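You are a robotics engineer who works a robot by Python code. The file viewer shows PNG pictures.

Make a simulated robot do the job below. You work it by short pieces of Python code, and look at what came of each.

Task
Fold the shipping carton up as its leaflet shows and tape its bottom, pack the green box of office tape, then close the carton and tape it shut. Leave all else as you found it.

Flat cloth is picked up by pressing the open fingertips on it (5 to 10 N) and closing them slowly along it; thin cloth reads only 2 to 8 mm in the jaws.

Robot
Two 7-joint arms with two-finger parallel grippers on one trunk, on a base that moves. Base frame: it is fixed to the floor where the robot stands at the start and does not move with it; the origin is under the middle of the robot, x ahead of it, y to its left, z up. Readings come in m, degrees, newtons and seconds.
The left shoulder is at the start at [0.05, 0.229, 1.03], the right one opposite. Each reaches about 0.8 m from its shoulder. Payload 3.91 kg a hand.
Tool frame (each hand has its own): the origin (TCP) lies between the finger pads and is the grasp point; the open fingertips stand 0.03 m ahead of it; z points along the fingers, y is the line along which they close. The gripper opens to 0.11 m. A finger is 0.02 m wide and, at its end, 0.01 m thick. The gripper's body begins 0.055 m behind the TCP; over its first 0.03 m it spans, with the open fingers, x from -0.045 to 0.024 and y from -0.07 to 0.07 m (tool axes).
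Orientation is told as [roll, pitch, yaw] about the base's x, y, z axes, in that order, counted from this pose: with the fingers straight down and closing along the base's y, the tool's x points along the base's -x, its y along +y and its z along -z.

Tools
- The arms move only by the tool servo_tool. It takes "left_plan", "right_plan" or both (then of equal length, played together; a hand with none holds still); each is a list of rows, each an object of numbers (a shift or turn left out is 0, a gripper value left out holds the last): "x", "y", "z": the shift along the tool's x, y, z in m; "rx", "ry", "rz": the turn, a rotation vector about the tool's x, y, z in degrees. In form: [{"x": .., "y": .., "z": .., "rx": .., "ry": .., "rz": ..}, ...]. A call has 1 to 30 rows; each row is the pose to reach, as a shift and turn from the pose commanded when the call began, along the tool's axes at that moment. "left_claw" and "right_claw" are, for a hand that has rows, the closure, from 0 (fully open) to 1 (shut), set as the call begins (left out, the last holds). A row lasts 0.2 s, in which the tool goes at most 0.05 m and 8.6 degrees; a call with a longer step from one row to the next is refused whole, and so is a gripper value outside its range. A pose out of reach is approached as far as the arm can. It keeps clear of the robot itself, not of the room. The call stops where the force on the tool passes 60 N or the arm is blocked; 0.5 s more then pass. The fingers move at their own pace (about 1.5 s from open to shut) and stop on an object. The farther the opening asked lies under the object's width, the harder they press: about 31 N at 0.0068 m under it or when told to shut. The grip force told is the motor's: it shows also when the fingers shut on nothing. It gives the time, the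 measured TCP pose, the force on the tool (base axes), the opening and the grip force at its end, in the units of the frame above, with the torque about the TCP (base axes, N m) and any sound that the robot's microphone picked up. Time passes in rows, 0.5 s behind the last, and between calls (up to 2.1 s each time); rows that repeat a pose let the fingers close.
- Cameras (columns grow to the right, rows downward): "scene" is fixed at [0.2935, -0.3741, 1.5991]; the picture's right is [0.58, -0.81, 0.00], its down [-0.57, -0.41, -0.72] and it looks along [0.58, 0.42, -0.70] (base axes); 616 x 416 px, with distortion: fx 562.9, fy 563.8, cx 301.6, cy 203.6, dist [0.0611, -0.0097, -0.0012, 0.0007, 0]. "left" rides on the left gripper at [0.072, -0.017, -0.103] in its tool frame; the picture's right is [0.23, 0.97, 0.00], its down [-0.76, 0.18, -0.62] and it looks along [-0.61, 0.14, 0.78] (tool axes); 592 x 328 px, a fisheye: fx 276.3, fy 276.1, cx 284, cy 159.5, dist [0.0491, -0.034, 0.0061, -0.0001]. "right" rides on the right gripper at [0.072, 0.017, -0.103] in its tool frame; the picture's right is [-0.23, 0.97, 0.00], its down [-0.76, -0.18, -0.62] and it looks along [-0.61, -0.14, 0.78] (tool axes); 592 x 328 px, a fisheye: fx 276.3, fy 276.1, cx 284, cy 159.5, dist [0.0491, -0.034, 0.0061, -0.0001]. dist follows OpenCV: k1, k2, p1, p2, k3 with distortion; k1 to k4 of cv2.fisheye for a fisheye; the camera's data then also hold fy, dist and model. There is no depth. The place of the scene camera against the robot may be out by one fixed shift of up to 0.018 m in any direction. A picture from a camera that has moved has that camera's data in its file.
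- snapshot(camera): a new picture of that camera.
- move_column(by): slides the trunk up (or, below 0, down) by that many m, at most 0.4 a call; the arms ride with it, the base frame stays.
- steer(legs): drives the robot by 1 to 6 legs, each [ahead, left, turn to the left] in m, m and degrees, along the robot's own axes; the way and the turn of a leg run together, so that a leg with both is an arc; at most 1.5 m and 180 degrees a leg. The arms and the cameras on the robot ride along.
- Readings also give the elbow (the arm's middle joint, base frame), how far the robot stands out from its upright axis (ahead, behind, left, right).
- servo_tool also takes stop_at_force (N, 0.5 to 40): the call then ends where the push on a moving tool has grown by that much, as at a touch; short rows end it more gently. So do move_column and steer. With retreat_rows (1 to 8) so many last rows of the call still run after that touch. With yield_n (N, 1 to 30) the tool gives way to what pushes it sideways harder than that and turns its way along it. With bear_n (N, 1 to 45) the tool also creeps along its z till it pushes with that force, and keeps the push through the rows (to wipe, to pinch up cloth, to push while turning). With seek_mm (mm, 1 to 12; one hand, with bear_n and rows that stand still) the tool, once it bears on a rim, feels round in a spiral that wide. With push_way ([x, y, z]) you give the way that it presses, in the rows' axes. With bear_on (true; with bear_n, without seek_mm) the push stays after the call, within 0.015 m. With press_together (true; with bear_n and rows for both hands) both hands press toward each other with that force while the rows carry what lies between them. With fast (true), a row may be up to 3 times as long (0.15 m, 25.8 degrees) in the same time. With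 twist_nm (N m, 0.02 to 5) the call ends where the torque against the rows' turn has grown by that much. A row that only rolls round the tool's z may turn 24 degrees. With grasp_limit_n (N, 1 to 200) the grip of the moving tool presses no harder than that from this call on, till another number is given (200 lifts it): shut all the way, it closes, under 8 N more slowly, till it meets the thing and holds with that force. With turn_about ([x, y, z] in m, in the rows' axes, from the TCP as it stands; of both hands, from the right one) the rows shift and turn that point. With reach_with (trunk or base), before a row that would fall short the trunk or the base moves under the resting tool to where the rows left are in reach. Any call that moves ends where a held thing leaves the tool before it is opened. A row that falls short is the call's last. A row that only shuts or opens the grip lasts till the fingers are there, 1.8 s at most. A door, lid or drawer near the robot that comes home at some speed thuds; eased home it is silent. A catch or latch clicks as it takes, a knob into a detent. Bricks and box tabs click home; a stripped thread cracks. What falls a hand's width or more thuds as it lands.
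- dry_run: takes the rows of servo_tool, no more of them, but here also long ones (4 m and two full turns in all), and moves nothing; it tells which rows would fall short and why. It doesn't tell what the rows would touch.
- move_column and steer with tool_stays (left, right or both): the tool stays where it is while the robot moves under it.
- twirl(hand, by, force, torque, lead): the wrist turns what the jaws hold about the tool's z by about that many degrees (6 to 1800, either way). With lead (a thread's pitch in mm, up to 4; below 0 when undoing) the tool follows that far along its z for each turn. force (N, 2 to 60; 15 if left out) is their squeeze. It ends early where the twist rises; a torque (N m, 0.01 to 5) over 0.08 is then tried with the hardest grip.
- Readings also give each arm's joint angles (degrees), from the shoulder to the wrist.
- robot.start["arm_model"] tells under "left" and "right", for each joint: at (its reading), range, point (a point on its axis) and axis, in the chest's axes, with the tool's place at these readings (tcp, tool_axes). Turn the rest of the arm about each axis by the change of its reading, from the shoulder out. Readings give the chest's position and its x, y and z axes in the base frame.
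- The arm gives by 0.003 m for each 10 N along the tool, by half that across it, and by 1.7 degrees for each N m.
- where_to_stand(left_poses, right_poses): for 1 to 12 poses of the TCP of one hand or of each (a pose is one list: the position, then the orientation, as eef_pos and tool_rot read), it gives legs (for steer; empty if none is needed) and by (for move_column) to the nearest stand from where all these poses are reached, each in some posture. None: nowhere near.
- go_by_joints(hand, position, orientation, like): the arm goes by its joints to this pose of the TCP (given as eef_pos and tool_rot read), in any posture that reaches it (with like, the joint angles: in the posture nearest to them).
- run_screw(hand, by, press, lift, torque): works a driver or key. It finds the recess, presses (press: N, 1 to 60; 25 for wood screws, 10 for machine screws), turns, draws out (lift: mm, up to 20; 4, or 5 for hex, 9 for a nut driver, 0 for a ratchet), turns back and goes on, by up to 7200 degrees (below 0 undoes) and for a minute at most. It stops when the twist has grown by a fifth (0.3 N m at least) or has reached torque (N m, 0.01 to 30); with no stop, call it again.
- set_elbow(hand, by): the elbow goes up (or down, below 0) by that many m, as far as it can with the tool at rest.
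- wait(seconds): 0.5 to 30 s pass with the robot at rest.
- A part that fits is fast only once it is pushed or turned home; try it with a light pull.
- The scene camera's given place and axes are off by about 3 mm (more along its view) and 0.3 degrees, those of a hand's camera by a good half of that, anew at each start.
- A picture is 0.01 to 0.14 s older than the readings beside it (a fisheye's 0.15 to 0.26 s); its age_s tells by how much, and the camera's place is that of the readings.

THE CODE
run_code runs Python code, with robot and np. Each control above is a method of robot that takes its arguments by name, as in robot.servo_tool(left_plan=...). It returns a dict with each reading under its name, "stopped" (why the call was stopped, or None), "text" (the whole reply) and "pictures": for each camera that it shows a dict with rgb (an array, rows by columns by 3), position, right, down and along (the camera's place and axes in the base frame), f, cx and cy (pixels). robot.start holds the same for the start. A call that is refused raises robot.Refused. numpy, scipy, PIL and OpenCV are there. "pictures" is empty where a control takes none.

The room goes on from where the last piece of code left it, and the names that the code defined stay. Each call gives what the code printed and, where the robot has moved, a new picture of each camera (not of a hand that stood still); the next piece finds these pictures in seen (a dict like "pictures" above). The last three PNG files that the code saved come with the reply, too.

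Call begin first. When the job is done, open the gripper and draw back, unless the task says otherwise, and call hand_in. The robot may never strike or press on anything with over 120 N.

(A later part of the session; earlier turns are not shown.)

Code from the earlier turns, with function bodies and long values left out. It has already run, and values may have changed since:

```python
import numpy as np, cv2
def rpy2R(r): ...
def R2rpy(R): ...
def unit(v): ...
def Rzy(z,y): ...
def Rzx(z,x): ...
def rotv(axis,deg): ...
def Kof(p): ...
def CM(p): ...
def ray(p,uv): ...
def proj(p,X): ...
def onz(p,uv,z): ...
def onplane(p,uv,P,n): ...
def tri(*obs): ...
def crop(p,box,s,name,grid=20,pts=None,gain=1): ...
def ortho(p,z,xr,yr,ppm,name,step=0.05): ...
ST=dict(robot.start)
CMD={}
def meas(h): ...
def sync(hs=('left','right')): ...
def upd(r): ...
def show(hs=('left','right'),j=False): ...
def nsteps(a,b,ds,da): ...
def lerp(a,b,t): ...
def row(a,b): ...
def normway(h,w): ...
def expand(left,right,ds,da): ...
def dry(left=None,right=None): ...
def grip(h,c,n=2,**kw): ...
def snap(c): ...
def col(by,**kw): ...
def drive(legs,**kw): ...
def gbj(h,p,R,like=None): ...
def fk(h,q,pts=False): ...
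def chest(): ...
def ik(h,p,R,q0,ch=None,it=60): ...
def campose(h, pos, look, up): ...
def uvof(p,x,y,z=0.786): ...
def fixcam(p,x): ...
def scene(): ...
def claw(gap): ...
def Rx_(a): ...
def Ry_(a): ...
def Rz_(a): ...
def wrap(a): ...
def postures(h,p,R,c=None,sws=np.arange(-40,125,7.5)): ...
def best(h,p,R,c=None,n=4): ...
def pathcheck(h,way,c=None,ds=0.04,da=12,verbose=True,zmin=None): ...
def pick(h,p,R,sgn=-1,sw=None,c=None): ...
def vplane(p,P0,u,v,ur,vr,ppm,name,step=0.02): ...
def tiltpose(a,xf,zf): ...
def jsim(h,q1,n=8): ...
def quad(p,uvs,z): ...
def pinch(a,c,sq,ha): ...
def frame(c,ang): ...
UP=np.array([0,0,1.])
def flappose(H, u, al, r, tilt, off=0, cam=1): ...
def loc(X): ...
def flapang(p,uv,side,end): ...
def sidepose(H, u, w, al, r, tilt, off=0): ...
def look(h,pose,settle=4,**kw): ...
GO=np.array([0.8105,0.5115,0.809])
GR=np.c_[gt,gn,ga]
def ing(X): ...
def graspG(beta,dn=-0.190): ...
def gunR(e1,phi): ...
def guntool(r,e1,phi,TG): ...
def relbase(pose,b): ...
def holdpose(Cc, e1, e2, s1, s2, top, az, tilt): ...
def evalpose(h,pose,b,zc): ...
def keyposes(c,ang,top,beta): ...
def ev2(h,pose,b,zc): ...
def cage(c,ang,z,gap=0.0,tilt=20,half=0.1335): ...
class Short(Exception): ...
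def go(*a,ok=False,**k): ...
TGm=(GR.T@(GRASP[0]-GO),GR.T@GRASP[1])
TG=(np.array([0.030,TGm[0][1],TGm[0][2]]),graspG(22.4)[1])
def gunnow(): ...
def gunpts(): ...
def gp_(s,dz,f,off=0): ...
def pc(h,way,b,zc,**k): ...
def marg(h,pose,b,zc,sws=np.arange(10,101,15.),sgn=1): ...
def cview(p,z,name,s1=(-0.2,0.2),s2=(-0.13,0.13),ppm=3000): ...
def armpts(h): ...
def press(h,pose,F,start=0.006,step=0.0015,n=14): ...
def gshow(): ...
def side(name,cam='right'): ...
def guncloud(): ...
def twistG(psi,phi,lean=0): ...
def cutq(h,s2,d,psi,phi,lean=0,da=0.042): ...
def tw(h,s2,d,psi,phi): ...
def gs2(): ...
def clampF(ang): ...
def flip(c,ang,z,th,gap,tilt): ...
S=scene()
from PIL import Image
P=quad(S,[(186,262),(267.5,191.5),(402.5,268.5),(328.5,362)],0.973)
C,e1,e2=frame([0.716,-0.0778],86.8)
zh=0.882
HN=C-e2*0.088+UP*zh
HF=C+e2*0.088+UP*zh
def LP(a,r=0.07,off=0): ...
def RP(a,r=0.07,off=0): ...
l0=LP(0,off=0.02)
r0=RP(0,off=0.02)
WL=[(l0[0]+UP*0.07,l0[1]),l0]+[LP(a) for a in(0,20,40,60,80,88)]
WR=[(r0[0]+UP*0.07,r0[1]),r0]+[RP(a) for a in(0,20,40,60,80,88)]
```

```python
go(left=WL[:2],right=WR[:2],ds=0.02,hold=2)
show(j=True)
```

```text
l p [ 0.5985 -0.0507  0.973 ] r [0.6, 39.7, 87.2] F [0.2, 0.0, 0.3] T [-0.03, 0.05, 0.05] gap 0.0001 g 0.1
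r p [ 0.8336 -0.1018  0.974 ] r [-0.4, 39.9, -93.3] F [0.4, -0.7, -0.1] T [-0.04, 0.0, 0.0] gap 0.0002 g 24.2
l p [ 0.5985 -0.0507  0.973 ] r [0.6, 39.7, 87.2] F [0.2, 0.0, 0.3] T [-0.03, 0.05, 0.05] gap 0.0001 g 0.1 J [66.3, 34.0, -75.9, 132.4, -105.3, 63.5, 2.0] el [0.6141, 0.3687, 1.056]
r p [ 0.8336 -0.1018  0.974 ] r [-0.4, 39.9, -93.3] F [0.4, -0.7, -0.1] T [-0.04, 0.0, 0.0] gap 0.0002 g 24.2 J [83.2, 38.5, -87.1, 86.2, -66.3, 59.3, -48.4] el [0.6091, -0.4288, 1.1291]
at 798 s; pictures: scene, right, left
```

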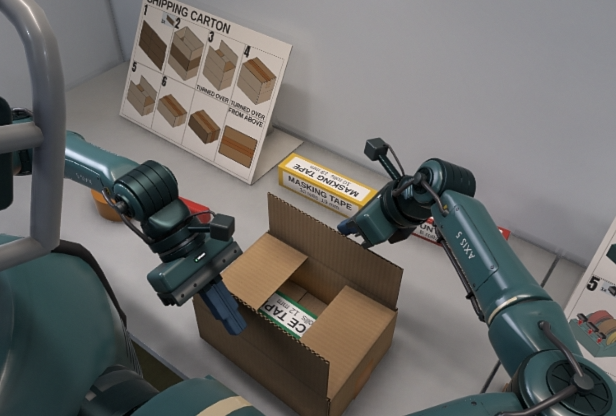

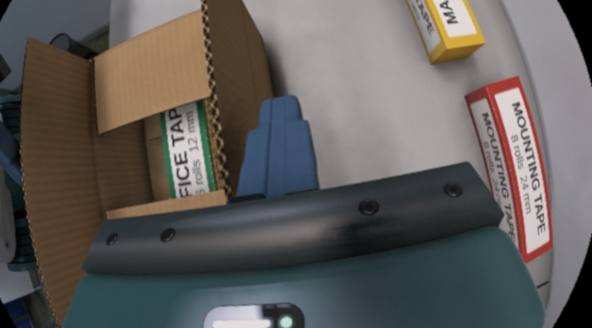

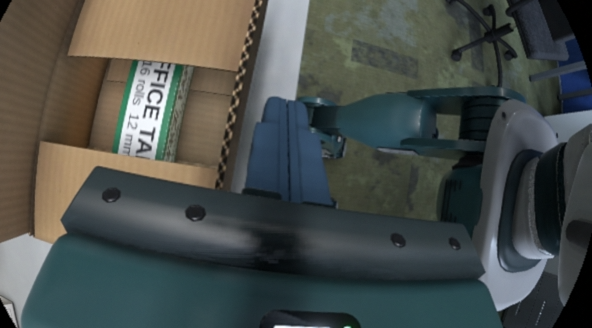

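```python
for a in (0,20,40,60):
    go(left=[LP(x) for x in (max(a-10,0),a)],right=[RP(x) for x in (max(a-10,0),a)],ds=0.008,hold=1)
```

```text
l p [ 0.618  -0.0524  0.9723] r [0.6, 39.7, 87.2] F [-2.2, 0.1, 0.6] T [-0.03, 0.01, 0.04] gap 0.0001 g 0.1
r p [ 0.8135 -0.1027  0.9738] r [-0.4, 39.9, -93.3] F [2.3, 0.4, -0.9] T [0.05, 0.01, 0.01] gap 0.0002 g 24.2
l p [ 0.6395 -0.0529  0.9708] r [1.4, 39.8, 87.4] F [-7.8, 1.2, -3.1] T [0.04, 0.25, -0.09] gap 0.0001 g 0.0
r p [ 0.7933 -0.1027  0.9735] r [0.5, 39.7, -93.1] F [7.5, -1.0, -2.3] T [-0.05, -0.22, -0.1] gap 0.0002 g 24.2
l p [ 0.6602 -0.0563  0.9632] r [1.4, 40.0, 87.2] F [-7.8, 1.1, 0.0] T [0.07, 0.24, -0.1] gap 0.0001 g 0.1
r p [ 0.77   -0.1008  0.9664] r [0.4, 39.9, -93.1] F [7.9, -0.8, 0.5] T [-0.03, -0.22, -0.11] gap 0.0002 g 23.8
l p [ 0.68   -0.0554  0.95  ] r [1.1, 40.2, 87.0] F [-6.6, 0.2, 2.1] T [-0.03, 0.19, -0.11] gap 0.0001 g 0.1
r p [ 0.7491 -0.0988  0.9516] r [0.2, 40.0, -93.1] F [6.0, -1.7, 1.9] T [-0.04, -0.17, -0.04] gap 0.0002 g 24.4
at 803 s; pictures: scene, right, left
```

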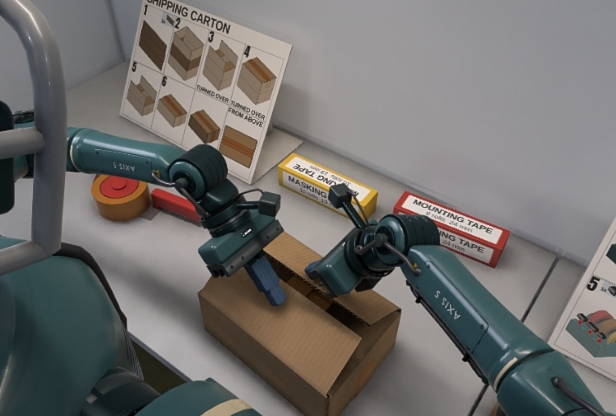

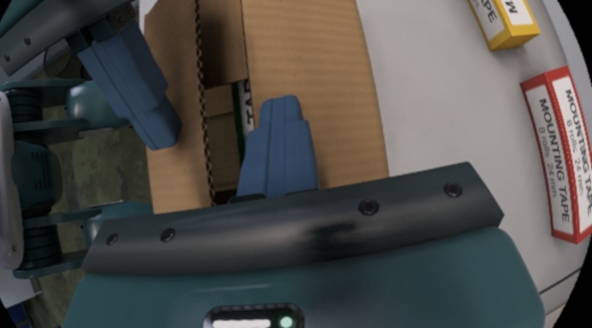

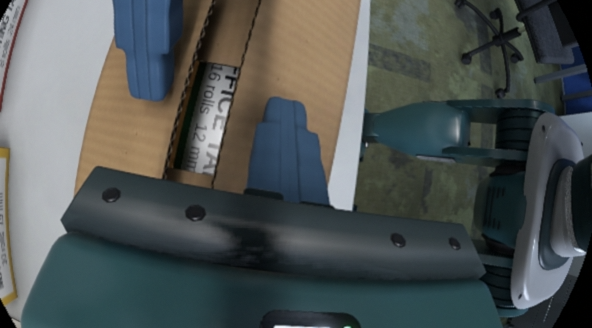

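```python
for a in (75,82,88):
    go(left=[LP(a,0.068)],right=[RP(a,0.068)],ds=0.006,hold=2)
```

```text
l p [ 0.6898 -0.0555  0.9322] r [0.8, 40.2, 86.9] F [-5.9, -1.1, 2.9] T [-0.05, 0.16, -0.07] gap 0.0001 g 0.0
r p [ 0.7383 -0.0995  0.9327] r [0.0, 40.2, -93.1] F [4.3, 1.2, 3.4] T [0.1, -0.09, -0.07] gap 0.0002 g 24.2
l p [ 0.6936 -0.0563  0.9253] r [0.7, 40.3, 87.0] F [-4.6, -0.3, 3.3] T [-0.04, 0.09, -0.06] gap 0.0001 g 0.1
r p [ 0.7365 -0.0981  0.9241] r [0.0, 40.2, -93.2] F [3.4, 0.0, 3.7] T [0.07, -0.09, -0.03] gap 0.0002 g 24.1
l p [ 0.6963 -0.0583  0.9172] r [0.5, 40.2, 86.9] F [-2.5, -0.7, 3.5] T [-0.08, 0.06, -0.03] gap 0.0001 g 0.1
r p [ 0.7339 -0.0995  0.9163] r [0.3, 40.3, -92.9] F [1.9, 1.1, 3.3] T [0.04, -0.03, -0.01] gap 0.0002 g 24.0
at 806 s; pictures: scene, right, left
```

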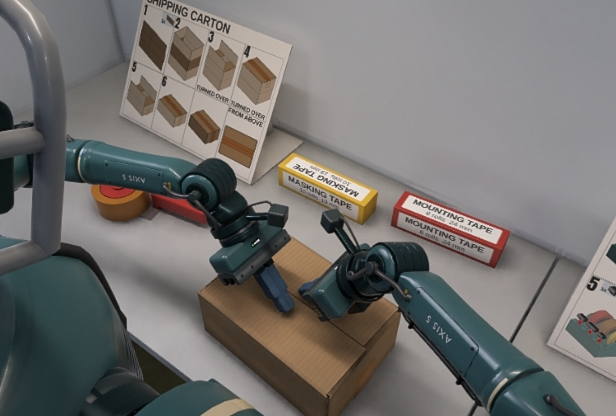

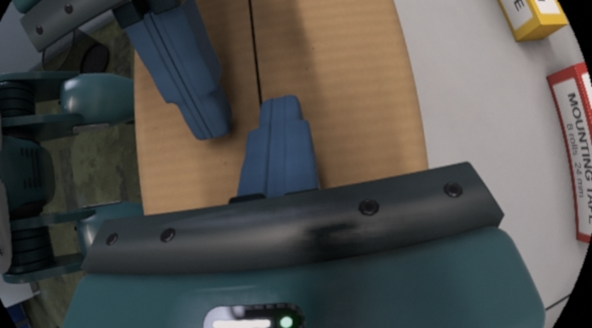

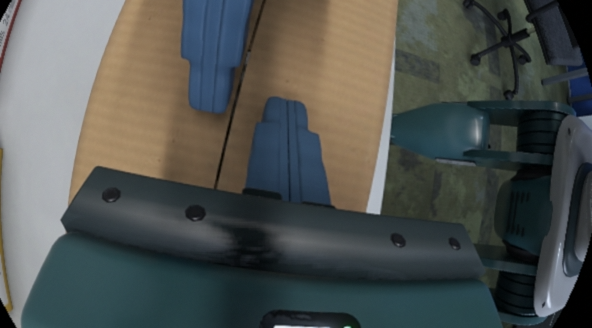

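```python
for i in range(8):
    go(left=(CMD['left'][0]-UP*0.002,None),right=(CMD['right'][0]-UP*0.002,None),hold=2,q=True)
    fl,fr=ST['left_contact_force'][2],ST['right_contact_force'][2]
    print(i,np.round([meas('left')[0][2],meas('right')[0][2]],4),fl,fr)
    if fl+fr>14: break
upd(robot.wait(seconds=30)); show()
```

```text
0 [0.9152 0.9142] 4.6 4.2
1 [0.9138 0.9141] 7.0 6.7
2 [0.9137 0.9139] 9.4 10.5
l p [ 0.6965 -0.0575  0.9137] r [0.1, 40.5, 86.8] F [-0.2, 2.1, 9.2] T [-0.11, 0.01, -0.03] gap 0.0001 g 0.1
r p [ 0.7344 -0.0997  0.914 ] r [0.3, 40.6, -92.9] F [-0.7, -1.1, 10.3] T [0.12, -0.01, 0.02] gap 0.0002 g 24.0
at 838 s; pictures: scene, left
```

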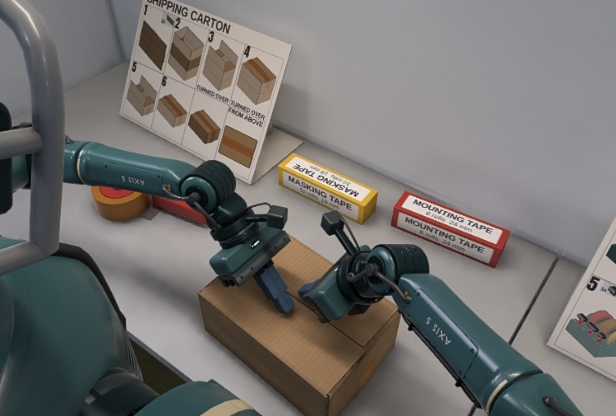

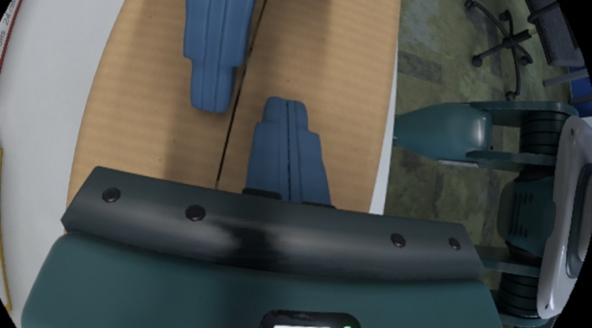

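```python
S=scene(); TOP=0.885
cs=[C+e1*a*0.1335+e2*b*0.0915+UP*TOP for a,b in((1,-1),(1,1),(-1,1),(-1,-1))]
crop(S,(170,200,430,416),4,'c.png',pts=cs)
go(left=[LP(a,0.068) for a in(88,75,60,50)],right=[RP(a,0.068) for a in(88,75,60,50)],ds=0.008,hold=2)
```

```text
l p [ 0.6737 -0.0554  0.9558] r [0.5, 40.0, 87.1] F [-0.1, -0.2, -0.2] T [0.02, -0.05, 0.02] gap 0.0001 g 0.0
r p [ 0.7572 -0.1002  0.9555] r [0.0, 40.1, -93.0] F [-0.2, 0.6, 0.2] T [0.01, 0.0, -0.02] gap 0.0002 g 23.9
at 840 s; pictures: scene, right, left, c.png
```

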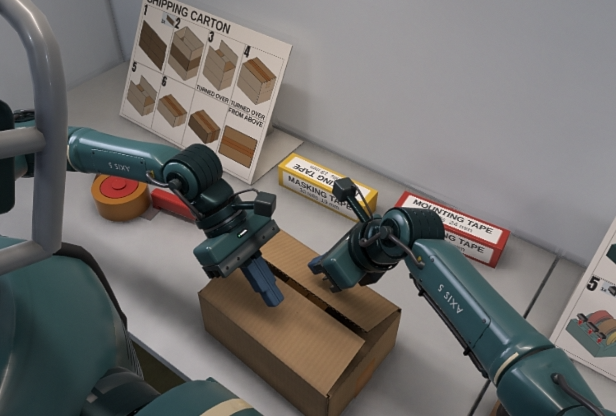

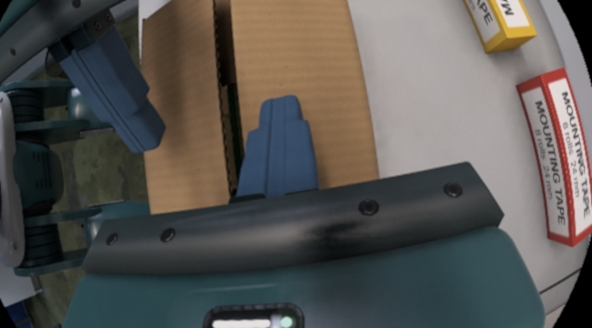

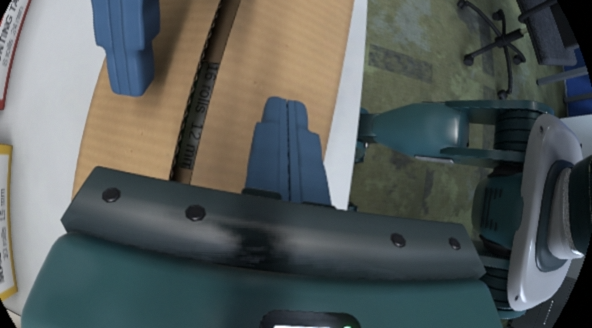

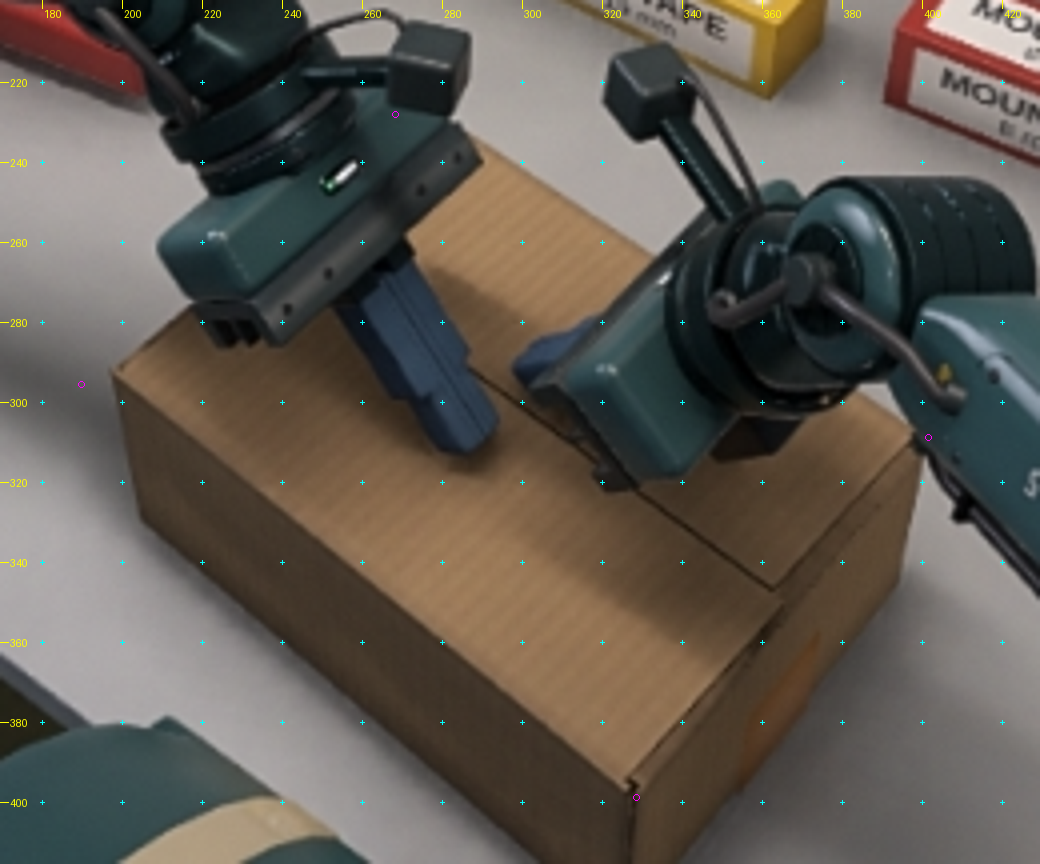

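```python
print(quad(S,[(197.5,292),(327,397.5),(399.5,310)],0.884))
print(onz(S,(204.5,329.5),0.780),onz(S,(394,344.5),0.780))
go(left=(CMD['left'][0]+UP*0.06+e1*0.12,None),right=(CMD['right'][0]+UP*0.06-e1*0.14,None),hold=2)
S=scene()
crop(S,(170,200,430,416),4,'c.png')
```

```text
[0.6446 0.0565 0.884 ] side 0.261 dir -95.9 ang 35.2
[ 0.618 -0.203  0.884] side 0.179 dir -3.7 ang 87.8
[ 0.7969 -0.2145  0.884 ] side 0.311 dir 119.3 ang 57.0
[[ 0.6446  0.0565  0.884 ]
 [ 0.618  -0.203   0.884 ]
 [ 0.7969 -0.2145  0.884 ]]
[0.6439 0.0585 0.78  ] [ 0.8035 -0.2142  0.78  ]
l p [0.6801 0.0667 1.017 ] r [0.4, 40.1, 86.9] F [0.2, -1.6, -0.1] T [-0.02, 0.0, -0.01] gap 0.0001 g 0.1
r p [ 0.7509 -0.2399  1.015 ] r [-0.1, 40.3, -93.3] F [-1.4, 0.3, -0.4] T [-0.02, 0.02, -0.02] gap 0.0002 g 24.7
at 842 s; pictures: scene, right, left, c.png
```

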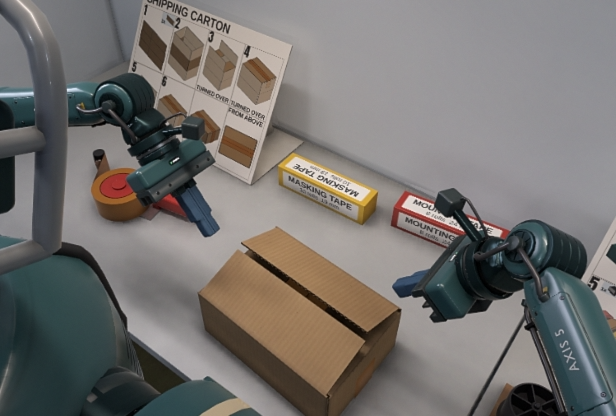

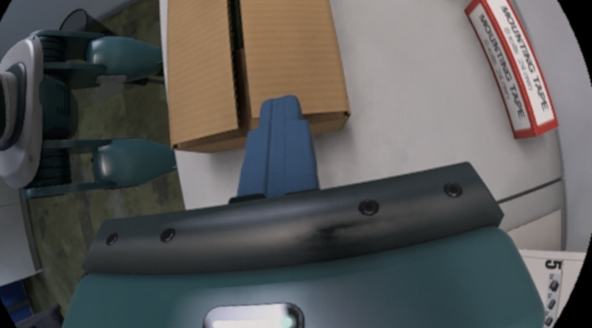

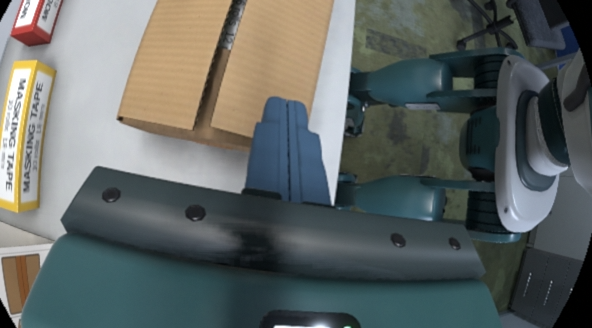

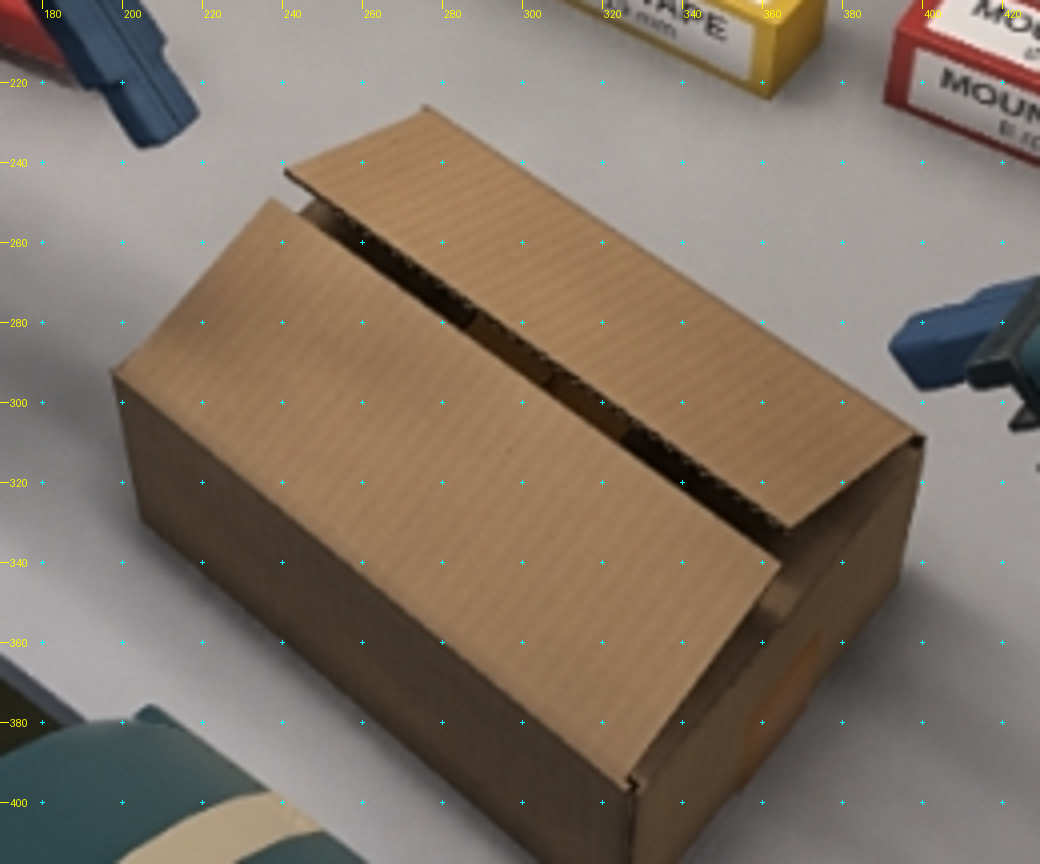

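```python
P=quad(S,[(197.5,292),(275.5,225.5),(401,309),(327.5,397.5)],0.882)
c0=P.mean(0)[:2]; print(c0)
a0=86.0
zc=0.838
def CG(c,a,z=zc,gap=-0.001): return cage(c,a,z,gap,10)
cT=np.array([0.75,-0.115]); aT=39.0
path=[CG(c0,a0,zc+0.12,0.012),CG(c0,a0,zc,0.012),CG(c0,a0)]+[CG(c0+(cT-c0)*u,a0+(aT-a0)*u) for u in np.linspace(0.125,1,8)]
dry(left=[p[0] for p in path],right=[p[1] for p in path])
for p in path: print(np.round(p[0][0],3),np.round(p[1][0],3))
```

```text
[0.6455 0.0578 0.882 ] side 0.184 dir -3.7 ang 92.0
[0.8289 0.0459 0.882 ] side 0.262 dir -96.1 ang 87.7
[ 0.8012 -0.215   0.882 ] side 0.182 dir 176.2 ang 92.3
[ 0.6192 -0.203   0.882 ] side 0.262 dir 84.2 ang 88.0
[ 0.7237 -0.0786]
every row is in reach
[0.735 0.081 0.988] [ 0.713 -0.238  0.988]
[0.735 0.081 0.868] [ 0.713 -0.238  0.868]
[0.734 0.068 0.868] [ 0.713 -0.225  0.868]
[0.752 0.061 0.868] [ 0.702 -0.228  0.868]
[0.77  0.053 0.868] [ 0.691 -0.229  0.868]
[0.788 0.044 0.868] [ 0.68  -0.229  0.868]
[0.805 0.033 0.868] [ 0.669 -0.227  0.868]
[0.821 0.021 0.868] [ 0.66  -0.224  0.868]
[0.836 0.008 0.868] [ 0.651 -0.219  0.868]
[ 0.851 -0.007  0.868] [ 0.643 -0.214  0.868]
[ 0.864 -0.023  0.868] [ 0.636 -0.207  0.868]
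at 842 s; pictures: scene
```

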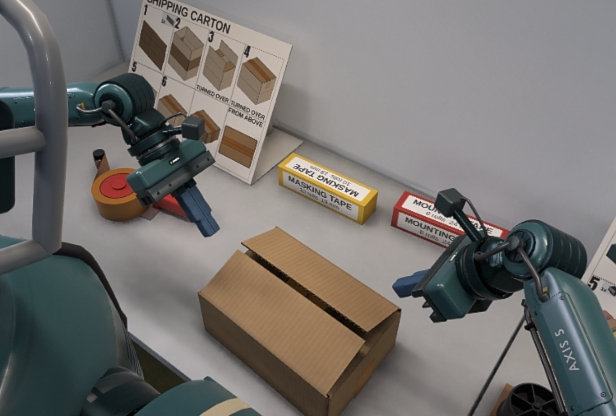

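```python
go(left=path[0][0],right=path[0][1],lc=0,rc=0,hold=5)
go(left=path[1][0],right=path[1][1],ds=0.015,hold=2,stop_at_force=5)
show(j=True)
```

```text
l p [0.7346 0.0828 0.9876] r [0.3, 9.9, 85.8] F [-0.1, -0.2, -0.6] T [-0.02, 0.04, 0.0] gap 0.1097 g 0.1
r p [ 0.711  -0.2361  0.9864] r [0.0, 10.0, -93.7] F [-0.2, 0.6, -0.3] T [0.0, -0.05, 0.01] gap 0.11 g 0.1
l p [0.7344 0.0817 0.867 ] r [0.3, 9.9, 85.8] F [0.1, -0.6, 0.6] T [0.0, 0.03, 0.01] gap 0.1097 g 0.1
r p [ 0.7113 -0.2382  0.8648] r [0.0, 10.0, -93.7] F [-0.4, -0.2, -0.1] T [-0.01, 0.01, 0.01] gap 0.11 g 0.0
l p [0.7344 0.0817 0.867 ] r [0.3, 9.9, 85.8] F [0.1, -0.6, 0.6] T [0.0, 0.03, 0.01] gap 0.1097 g 0.1 J [69.3, 38.3, -83.9, 105.7, -102.7, 78.9, -27.2] el [0.6047, 0.3867, 1.0751]
r p [ 0.7113 -0.2382  0.8648] r [0.0, 10.0, -93.7] F [-0.4, -0.2, -0.1] T [-0.01, 0.01, 0.01] gap 0.11 g 0.0 J [80.0, 57.9, -98.8, 113.3, -96.7, 67.7, -31.3] el [0.5363, -0.5021, 1.1302]
at 850 s; pictures: scene, right, left
```

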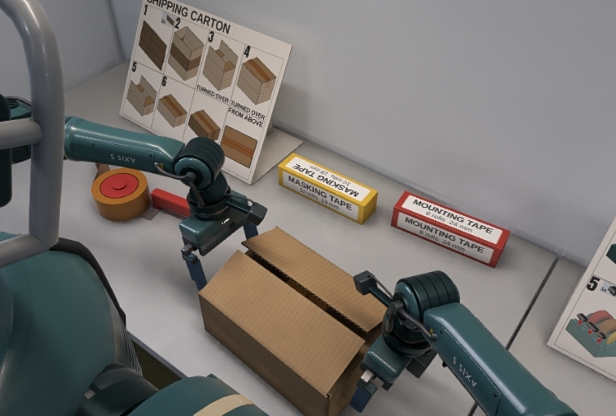

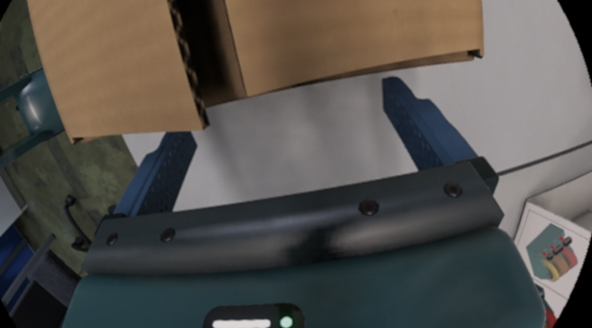

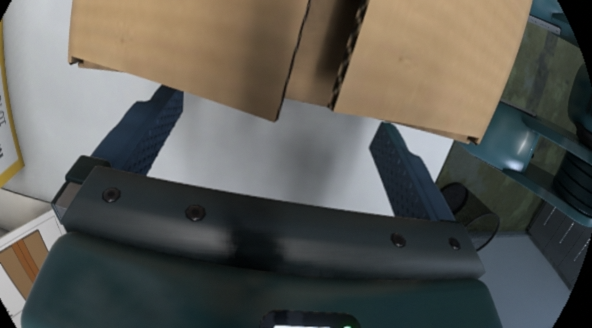

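```python
go(left=path[2][0],right=path[2][1],ds=0.003,hold=2)
for p in path[3:]:
    go(left=p[0],right=p[1],ds=0.006,hold=0)
    if max(np.linalg.norm(ST['left_contact_force']),np.linalg.norm(ST['right_contact_force']))>15: break
show(j=True)
```

```text
l p [0.7334 0.0692 0.8656] r [0.2, 9.7, 86.1] F [0.1, 3.5, 0.1] T [0.05, 0.0, 0.07] gap 0.1097 g 0.0
r p [ 0.7134 -0.2261  0.8656] r [0.0, 9.8, -93.9] F [-0.5, -3.1, 0.2] T [-0.08, 0.01, -0.04] gap 0.11 g 0.0
l p [0.7512 0.0629 0.8657] r [0.6, 9.5, 80.5] F [1.4, 6.9, 0.5] T [0.17, -0.02, 0.13] gap 0.1097 g 0.2
r p [ 0.7011 -0.2296  0.8673] r [-0.1, 9.7, -99.5] F [-0.7, -5.7, -0.1] T [-0.15, 0.03, 0.04] gap 0.11 g 0.1
l p [0.7684 0.055  0.8644] r [0.0, 9.5, 74.5] F [0.5, 4.2, 0.3] T [0.11, -0.01, 0.11] gap 0.1097 g 0.0
r p [ 0.6871 -0.2299  0.867 ] r [0.0, 9.7, -105.5] F [-0.6, -4.3, 0.6] T [-0.11, 0.01, 0.1] gap 0.11 g 0.0
l p [0.7869 0.0461 0.8647] r [0.2, 9.5, 68.6] F [2.1, 3.7, -0.6] T [0.12, -0.07, 0.06] gap 0.1097 g 0.0
r p [ 0.6768 -0.2305  0.8662] r [-0.1, 9.8, -111.4] F [-1.3, -3.6, -0.3] T [-0.08, 0.03, 0.04] gap 0.11 g 0.0
l p [0.8044 0.0359 0.8651] r [0.3, 9.6, 62.9] F [1.2, 4.8, -0.1] T [0.11, -0.07, 0.13] gap 0.1097 g 0.0
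r p [ 0.6668 -0.2281  0.8657] r [-0.2, 9.6, -117.2] F [-2.4, -4.8, 0.7] T [-0.14, 0.03, 0.05] gap 0.11 g 0.0
l p [0.8212 0.0221 0.8637] r [0.1, 9.8, 56.9] F [1.1, 2.6, 0.4] T [0.08, -0.06, 0.08] gap 0.1097 g 0.0
r p [ 0.6575 -0.2242  0.8667] r [-0.2, 9.5, -123.2] F [-1.7, -3.0, -0.3] T [-0.09, 0.01, 0.07] gap 0.11 g 0.0
l p [0.8362 0.0082 0.8641] r [0.1, 9.9, 51.1] F [2.5, 2.8, 0.2] T [0.08, -0.08, 0.16] gap 0.1097 g 0.1
r p [ 0.6484 -0.2196  0.8653] r [-0.3, 9.8, -129.0] F [-1.1, -2.1, -0.4] T [-0.05, 0.04, -0.02] gap 0.11 g 0.0
l p [ 0.8504 -0.0049  0.8657] r [0.5, 10.0, 45.2] F [2.1, 1.7, 0.1] T [0.04, -0.03, 0.1] gap 0.1097 g 0.0
r p [ 0.6408 -0.215   0.8674] r [0.0, 9.9, -135.0] F [-2.1, -2.9, 1.3] T [-0.05, 0.09, 0.07] gap 0.11 g 0.0
l p [ 0.8645 -0.0202  0.8657] r [0.3, 9.7, 39.4] F [2.5, 2.9, 0.5] T [0.08, -0.07, 0.13] gap 0.1097 g 0.0
r p [ 0.6321 -0.2063  0.8665] r [0.0, 9.6, -140.7] F [-2.7, -3.2, 0.2] T [-0.08, 0.06, 0.06] gap 0.11 g 0.1
l p [ 0.8645 -0.0202  0.8657] r [0.3, 9.7, 39.4] F [2.5, 2.9, 0.5] T [0.08, -0.07, 0.13] gap 0.1097 g 0.0 J [76.0, 1.9, -84.7, 46.3, -93.8, 85.2, -96.5] el [0.6655, 0.1944, 1.0921]
r p [ 0.6321 -0.2063  0.8665] r [0.0, 9.6, -140.7] F [-2.7, -3.2, 0.2] T [-0.08, 0.06, 0.06] gap 0.11 g 0.1 J [74.4, 60.1, -98.7, 134.5, -117.4, 72.2, 38.5] el [0.5187, -0.5103, 1.1122]
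at 861 s; pictures: scene, right, left
```

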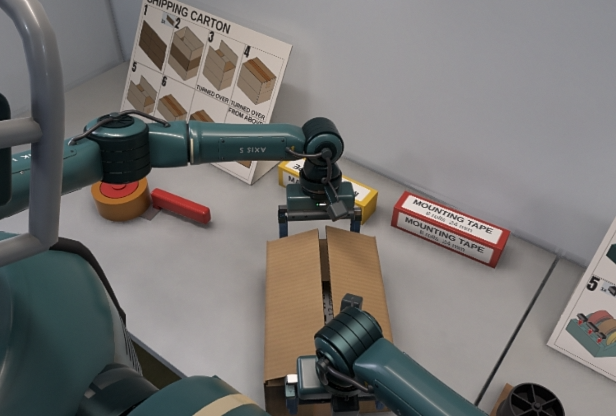

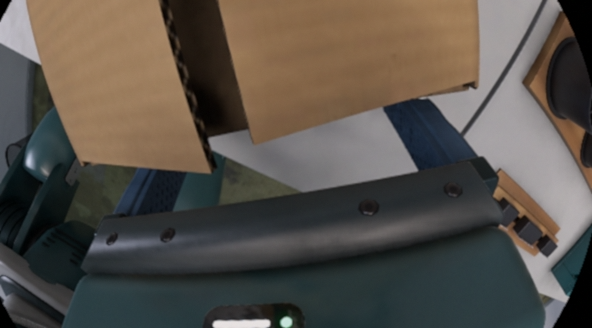

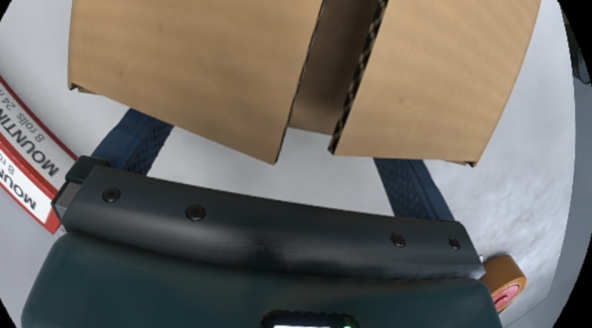

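```python
p=CG(cT,aT,zc,0.010); go(left=p[0],right=p[1],ds=0.005)
p=CG(cT,aT,zc+0.12,0.012); go(left=p[0],right=p[1],ds=0.02,hold=4)
PL=snap('left'); PR=snap('right')
show(j=True)
```

```text
l p [ 0.871  -0.0144  0.8662] r [0.4, 10.1, 38.8] F [-0.3, 0.6, -0.2] T [-0.02, -0.04, 0.0] gap 0.1097 g 0.1
r p [ 0.6255 -0.2138  0.8657] r [0.0, 10.0, -140.8] F [-0.5, -0.8, 0.0] T [0.04, 0.0, 0.01] gap 0.11 g 0.1
l p [ 0.8754 -0.0143  0.9839] r [0.4, 10.0, 38.8] F [-0.3, 0.0, 0.0] T [0.0, 0.01, 0.01] gap 0.1097 g 0.1
r p [ 0.6233 -0.2153  0.9875] r [0.0, 10.0, -140.8] F [0.7, 0.3, 1.0] T [0.01, 0.02, 0.02] gap 0.11 g 0.0
l p [ 0.8754 -0.0143  0.9839] r [0.4, 10.0, 38.8] F [-0.3, 0.0, 0.0] T [0.0, 0.01, 0.01] gap 0.1097 g 0.1 J [87.6, 2.6, -80.3, 46.7, -88.4, 96.7, -95.9] el [0.6736, 0.202, 1.1473]
r p [ 0.6233 -0.2153  0.9875] r [0.0, 10.0, -140.8] F [0.7, 0.3, 1.0] T [0.01, 0.02, 0.02] gap 0.11 g 0.0 J [92.3, 64.9, -87.9, 140.9, -92.0, 83.8, 36.6] el [0.5078, -0.5209, 1.1625]
at 865 s; pictures: scene, right, left
```

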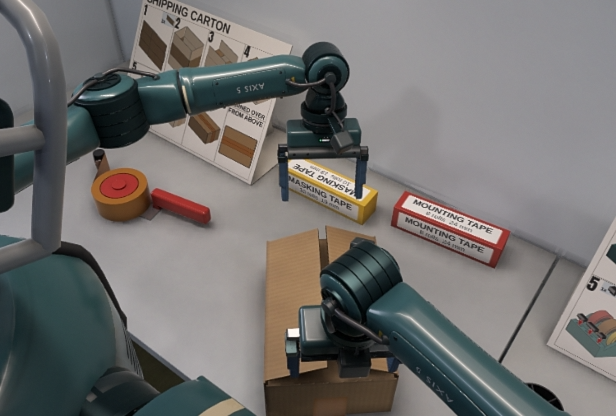

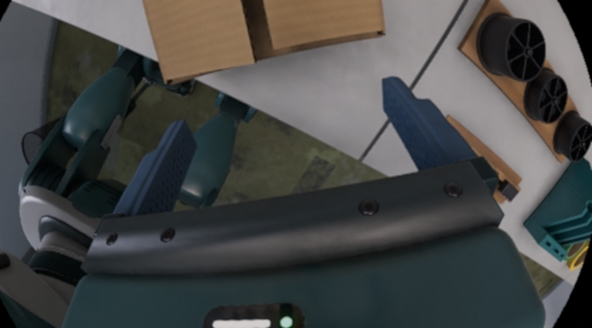

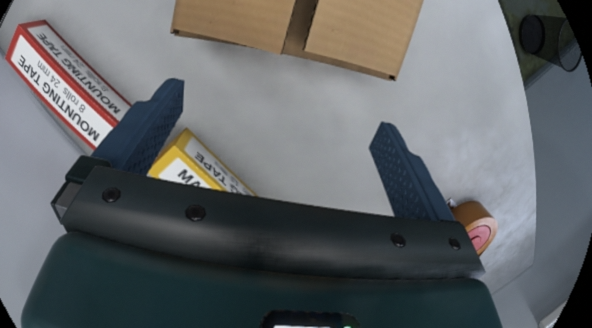

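```python
crop(PL,(150,0,440,110),4,'a.png',gain=1.2); crop(PR,(130,0,420,110),4,'b.png',gain=1.2)
```

```text
at 865 s; pictures: a.png, b.png
```

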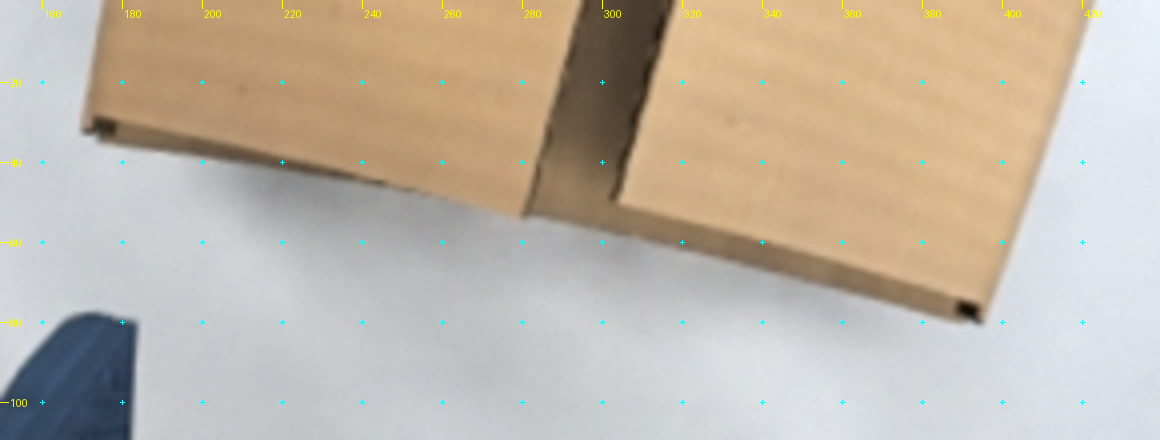

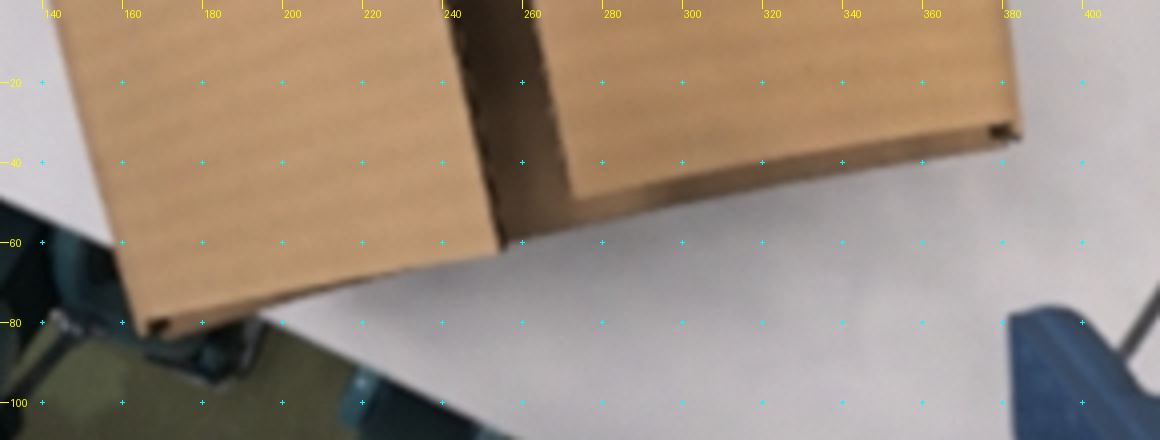

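```python
A1=onz(PL,(169.7,33.5),0.881); A2=onz(PL,(395,81),0.881)
B1=onz(PR,(164,85),0.881); B2=onz(PR,(385,35.5),0.881)
print(A1,A2,B1,B2)
mA=(A1+A2)/2; mB=(B1+B2)/2
print('len',np.linalg.norm(mA-mB),'w',np.linalg.norm(A1-A2),np.linalg.norm(B1-B2),'ang',np.degrees(np.arctan2(*(mA-mB)[1::-1])),'c',(mA+mB)/2)
print('end dirs',np.degrees(np.arctan2(*(A2-A1)[1::-1])),np.degrees(np.arctan2(*(B1-B2)[1::-1])))
S=scene(); crop(S,(230,200,430,416),4,'c.png',pts=[A1,A2,B1,B2])
print(GO,GR,TG,TGm)
```

```text
[ 0.9098 -0.1054  0.881 ] [0.7915 0.0394 0.881 ] [ 0.5817 -0.1181  0.881 ] [ 0.6991 -0.2637  0.881 ]
len 0.26293761994239556 w 0.18703252396575087 0.1871006275414168 ang 36.90713291911346 c [ 0.7455 -0.1119  0.881 ]
end dirs 129.27072550372995 128.89269236243004
[0.8105 0.5115 0.809 ] [[-0.9887 -0.15   -0.    ]
 [-0.15    0.9887  0.    ]
 [ 0.      0.     -1.    ]] (array([ 0.03  , -0.1912, -0.0103]), array([[ 0.    ,  1.    ,  0.    ],
       [-0.9245,  0.    ,  0.3811],
       [ 0.3811, -0.    ,  0.9245]])) (array([ 0.0284, -0.1912, -0.0103]), array([[-0.0012,  1.    , -0.003 ],
       [-0.9245,  0.    ,  0.3811],
       [ 0.3811,  0.0032,  0.9245]]))
at 865 s; pictures: c.png
```

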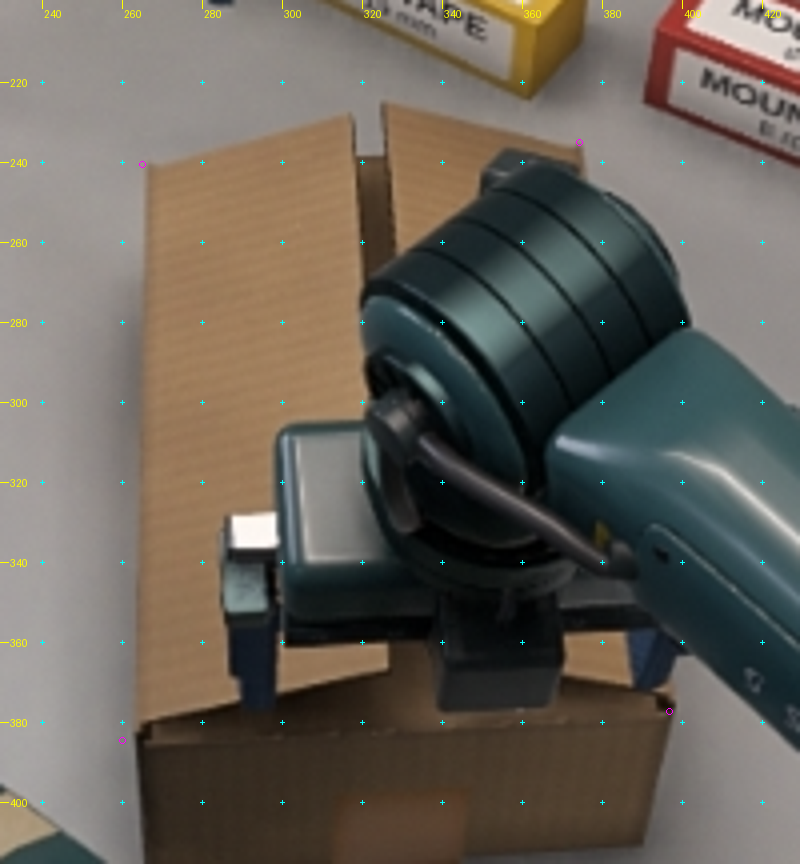

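```python
C,e1,e2=frame([0.746,-0.1125],36.9); TOP=0.885
gp=(GO+np.array([0.002,0,0])+GR@TG[0],GR@TG[1]); print(gp[0])
pre=(gp[0]-0.06*gp[1][:,2],gp[1]); hi=(pre[0]+UP*0.10,gp[1])
hR=holdpose(C,e1,e2,0.045,0,TOP,57,45); print(hR[0])
rw=(hR[0]+UP*0.13+np.array([-0.03,-0.12,0]),hR[1]); print(rw[0])
dry(left=[hi,pre,gp],right=[rw,rw,rw])
```

```text
[0.8115 0.318  0.8193]
[ 0.7834 -0.1066  0.9126]
[ 0.7534 -0.2266  1.0426]
every row is in reach
at 865 s; pictures: scene
```

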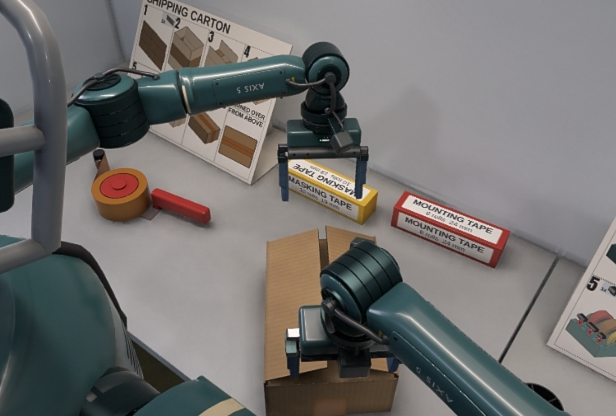

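```python
go(left=hi,right=rw,lc=claw(0.05),rc=claw(0.07),ds=0.025,hold=1)
go(left=pre,ds=0.02,hold=4)
PG=snap('left')
hp=[GO+np.array([0.002,0,0])+GR@np.array([0.030,n,-0.0]) for n in(-0.17,-0.19,-0.21,-0.23)]
crop(PG,(100,0,480,250),3,'g.png',pts=hp)
S=scene(); crop(S,(60,130,260,250),5,'c.png',pts=hp+[GO+GR@np.array([0,0,-0.026]),GO+GR@np.array([0.059,-0.1058,-0.026])])
show(j=True)
```

```text
l p [0.8148 0.2956 0.9727] r [0.2, -22.5, 98.5] F [-0.4, -0.6, 0.5] T [0.01, -0.01, 0.0] gap 0.056 g 0.1
r p [ 0.7515 -0.2265  1.0432] r [-0.3, 45.0, -86.3] F [0.8, 0.1, -0.2] T [-0.01, 0.03, -0.02] gap 0.0715 g 0.1
l p [0.8127 0.2943 0.873 ] r [0.2, -22.5, 98.5] F [0.6, 0.5, 0.1] T [0.01, -0.03, -0.01] gap 0.0502 g 0.0
l p [0.8127 0.2943 0.873 ] r [0.2, -22.5, 98.5] F [0.6, 0.5, 0.1] T [0.01, -0.03, -0.01] gap 0.0502 g 0.0 J [79.9, 43.7, -96.2, 85.0, -110.0, 94.3, -37.2] el [0.5974, 0.4052, 1.1214]
r p [ 0.7514 -0.2264  1.0431] r [-0.3, 45.0, -86.3] F [-0.1, -1.1, -0.7] T [0.0, -0.02, -0.05] gap 0.0698 g 0.1 J [80.2, 63.8, -75.6, 101.0, -54.2, 73.0, -61.8] el [0.5069, -0.5189, 1.1423]
at 870 s; pictures: scene, right, left, g.png, c.png
```

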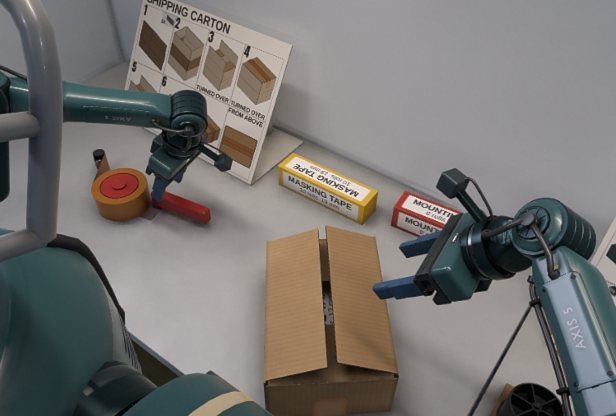

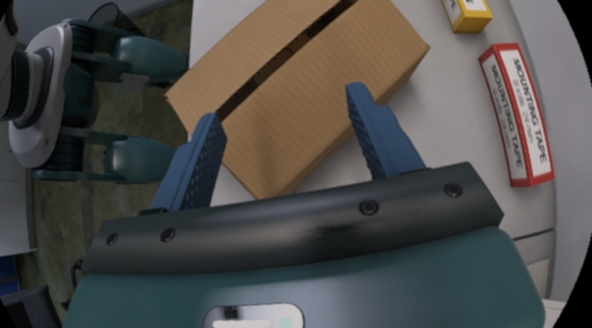

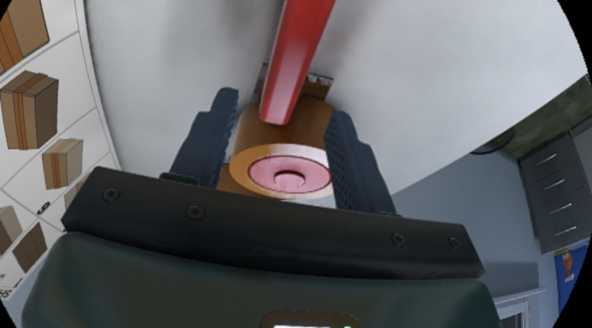

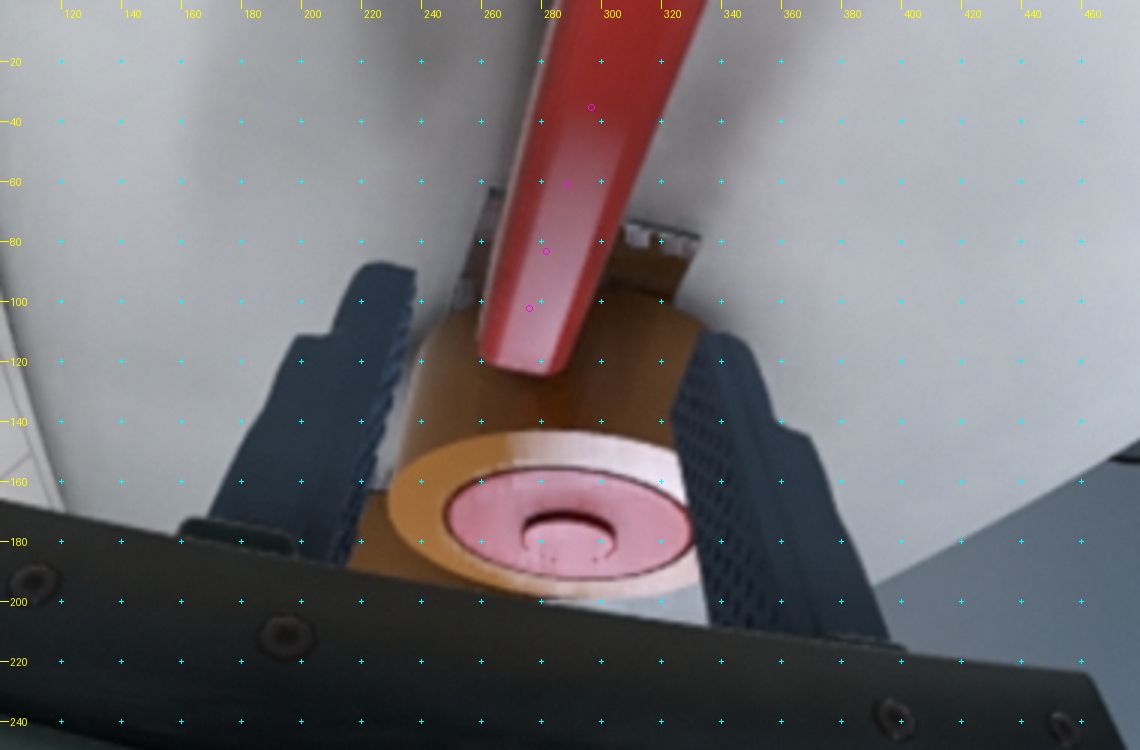

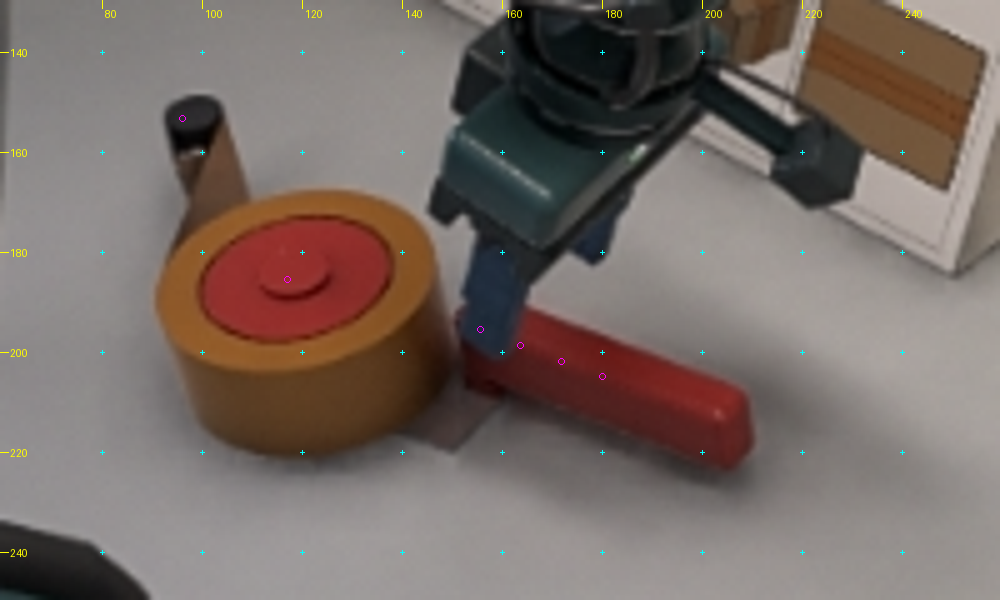

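```python
go(left=(gp[0]-0.02*gp[1][:,2]+np.array([0.001,0,0.001]),gp[1]),lc=claw(0.038),ds=0.01,hold=2)
go(left=(gp[0]+np.array([0.001,0,0.001]),gp[1]),ds=0.005,hold=2,stop_at_force=4)
grip('left',1,4,grasp_limit_n=200)
p,R=meas('left'); print('in gun frame',GR.T@(p-GO-np.array([0.002,0,0])), np.round(GR.T@R,3))
```

```text
l p [0.8146 0.3106 0.8366] r [0.2, -22.5, 98.5] F [-0.2, -0.7, 0.2] T [0.0, 0.02, 0.04] gap 0.0384 g 0.1
l p [0.8105 0.3191 0.8192] r [0.2, -22.5, 98.4] F [-0.3, 0.0, 0.0] T [0.02, -0.02, 0.0] gap 0.0384 g 0.1
l p [0.8106 0.3192 0.8193] r [0.1, -22.5, 98.5] F [0.3, 0.3, 0.3] T [0.0, -0.05, 0.06] gap 0.0219 g 30.8
in gun frame [ 0.0307 -0.1898 -0.0103] [[ 0.002  1.     0.001]
 [-0.924  0.002  0.383]
 [ 0.383 -0.002  0.924]]
at 875 s; pictures: scene, left
```

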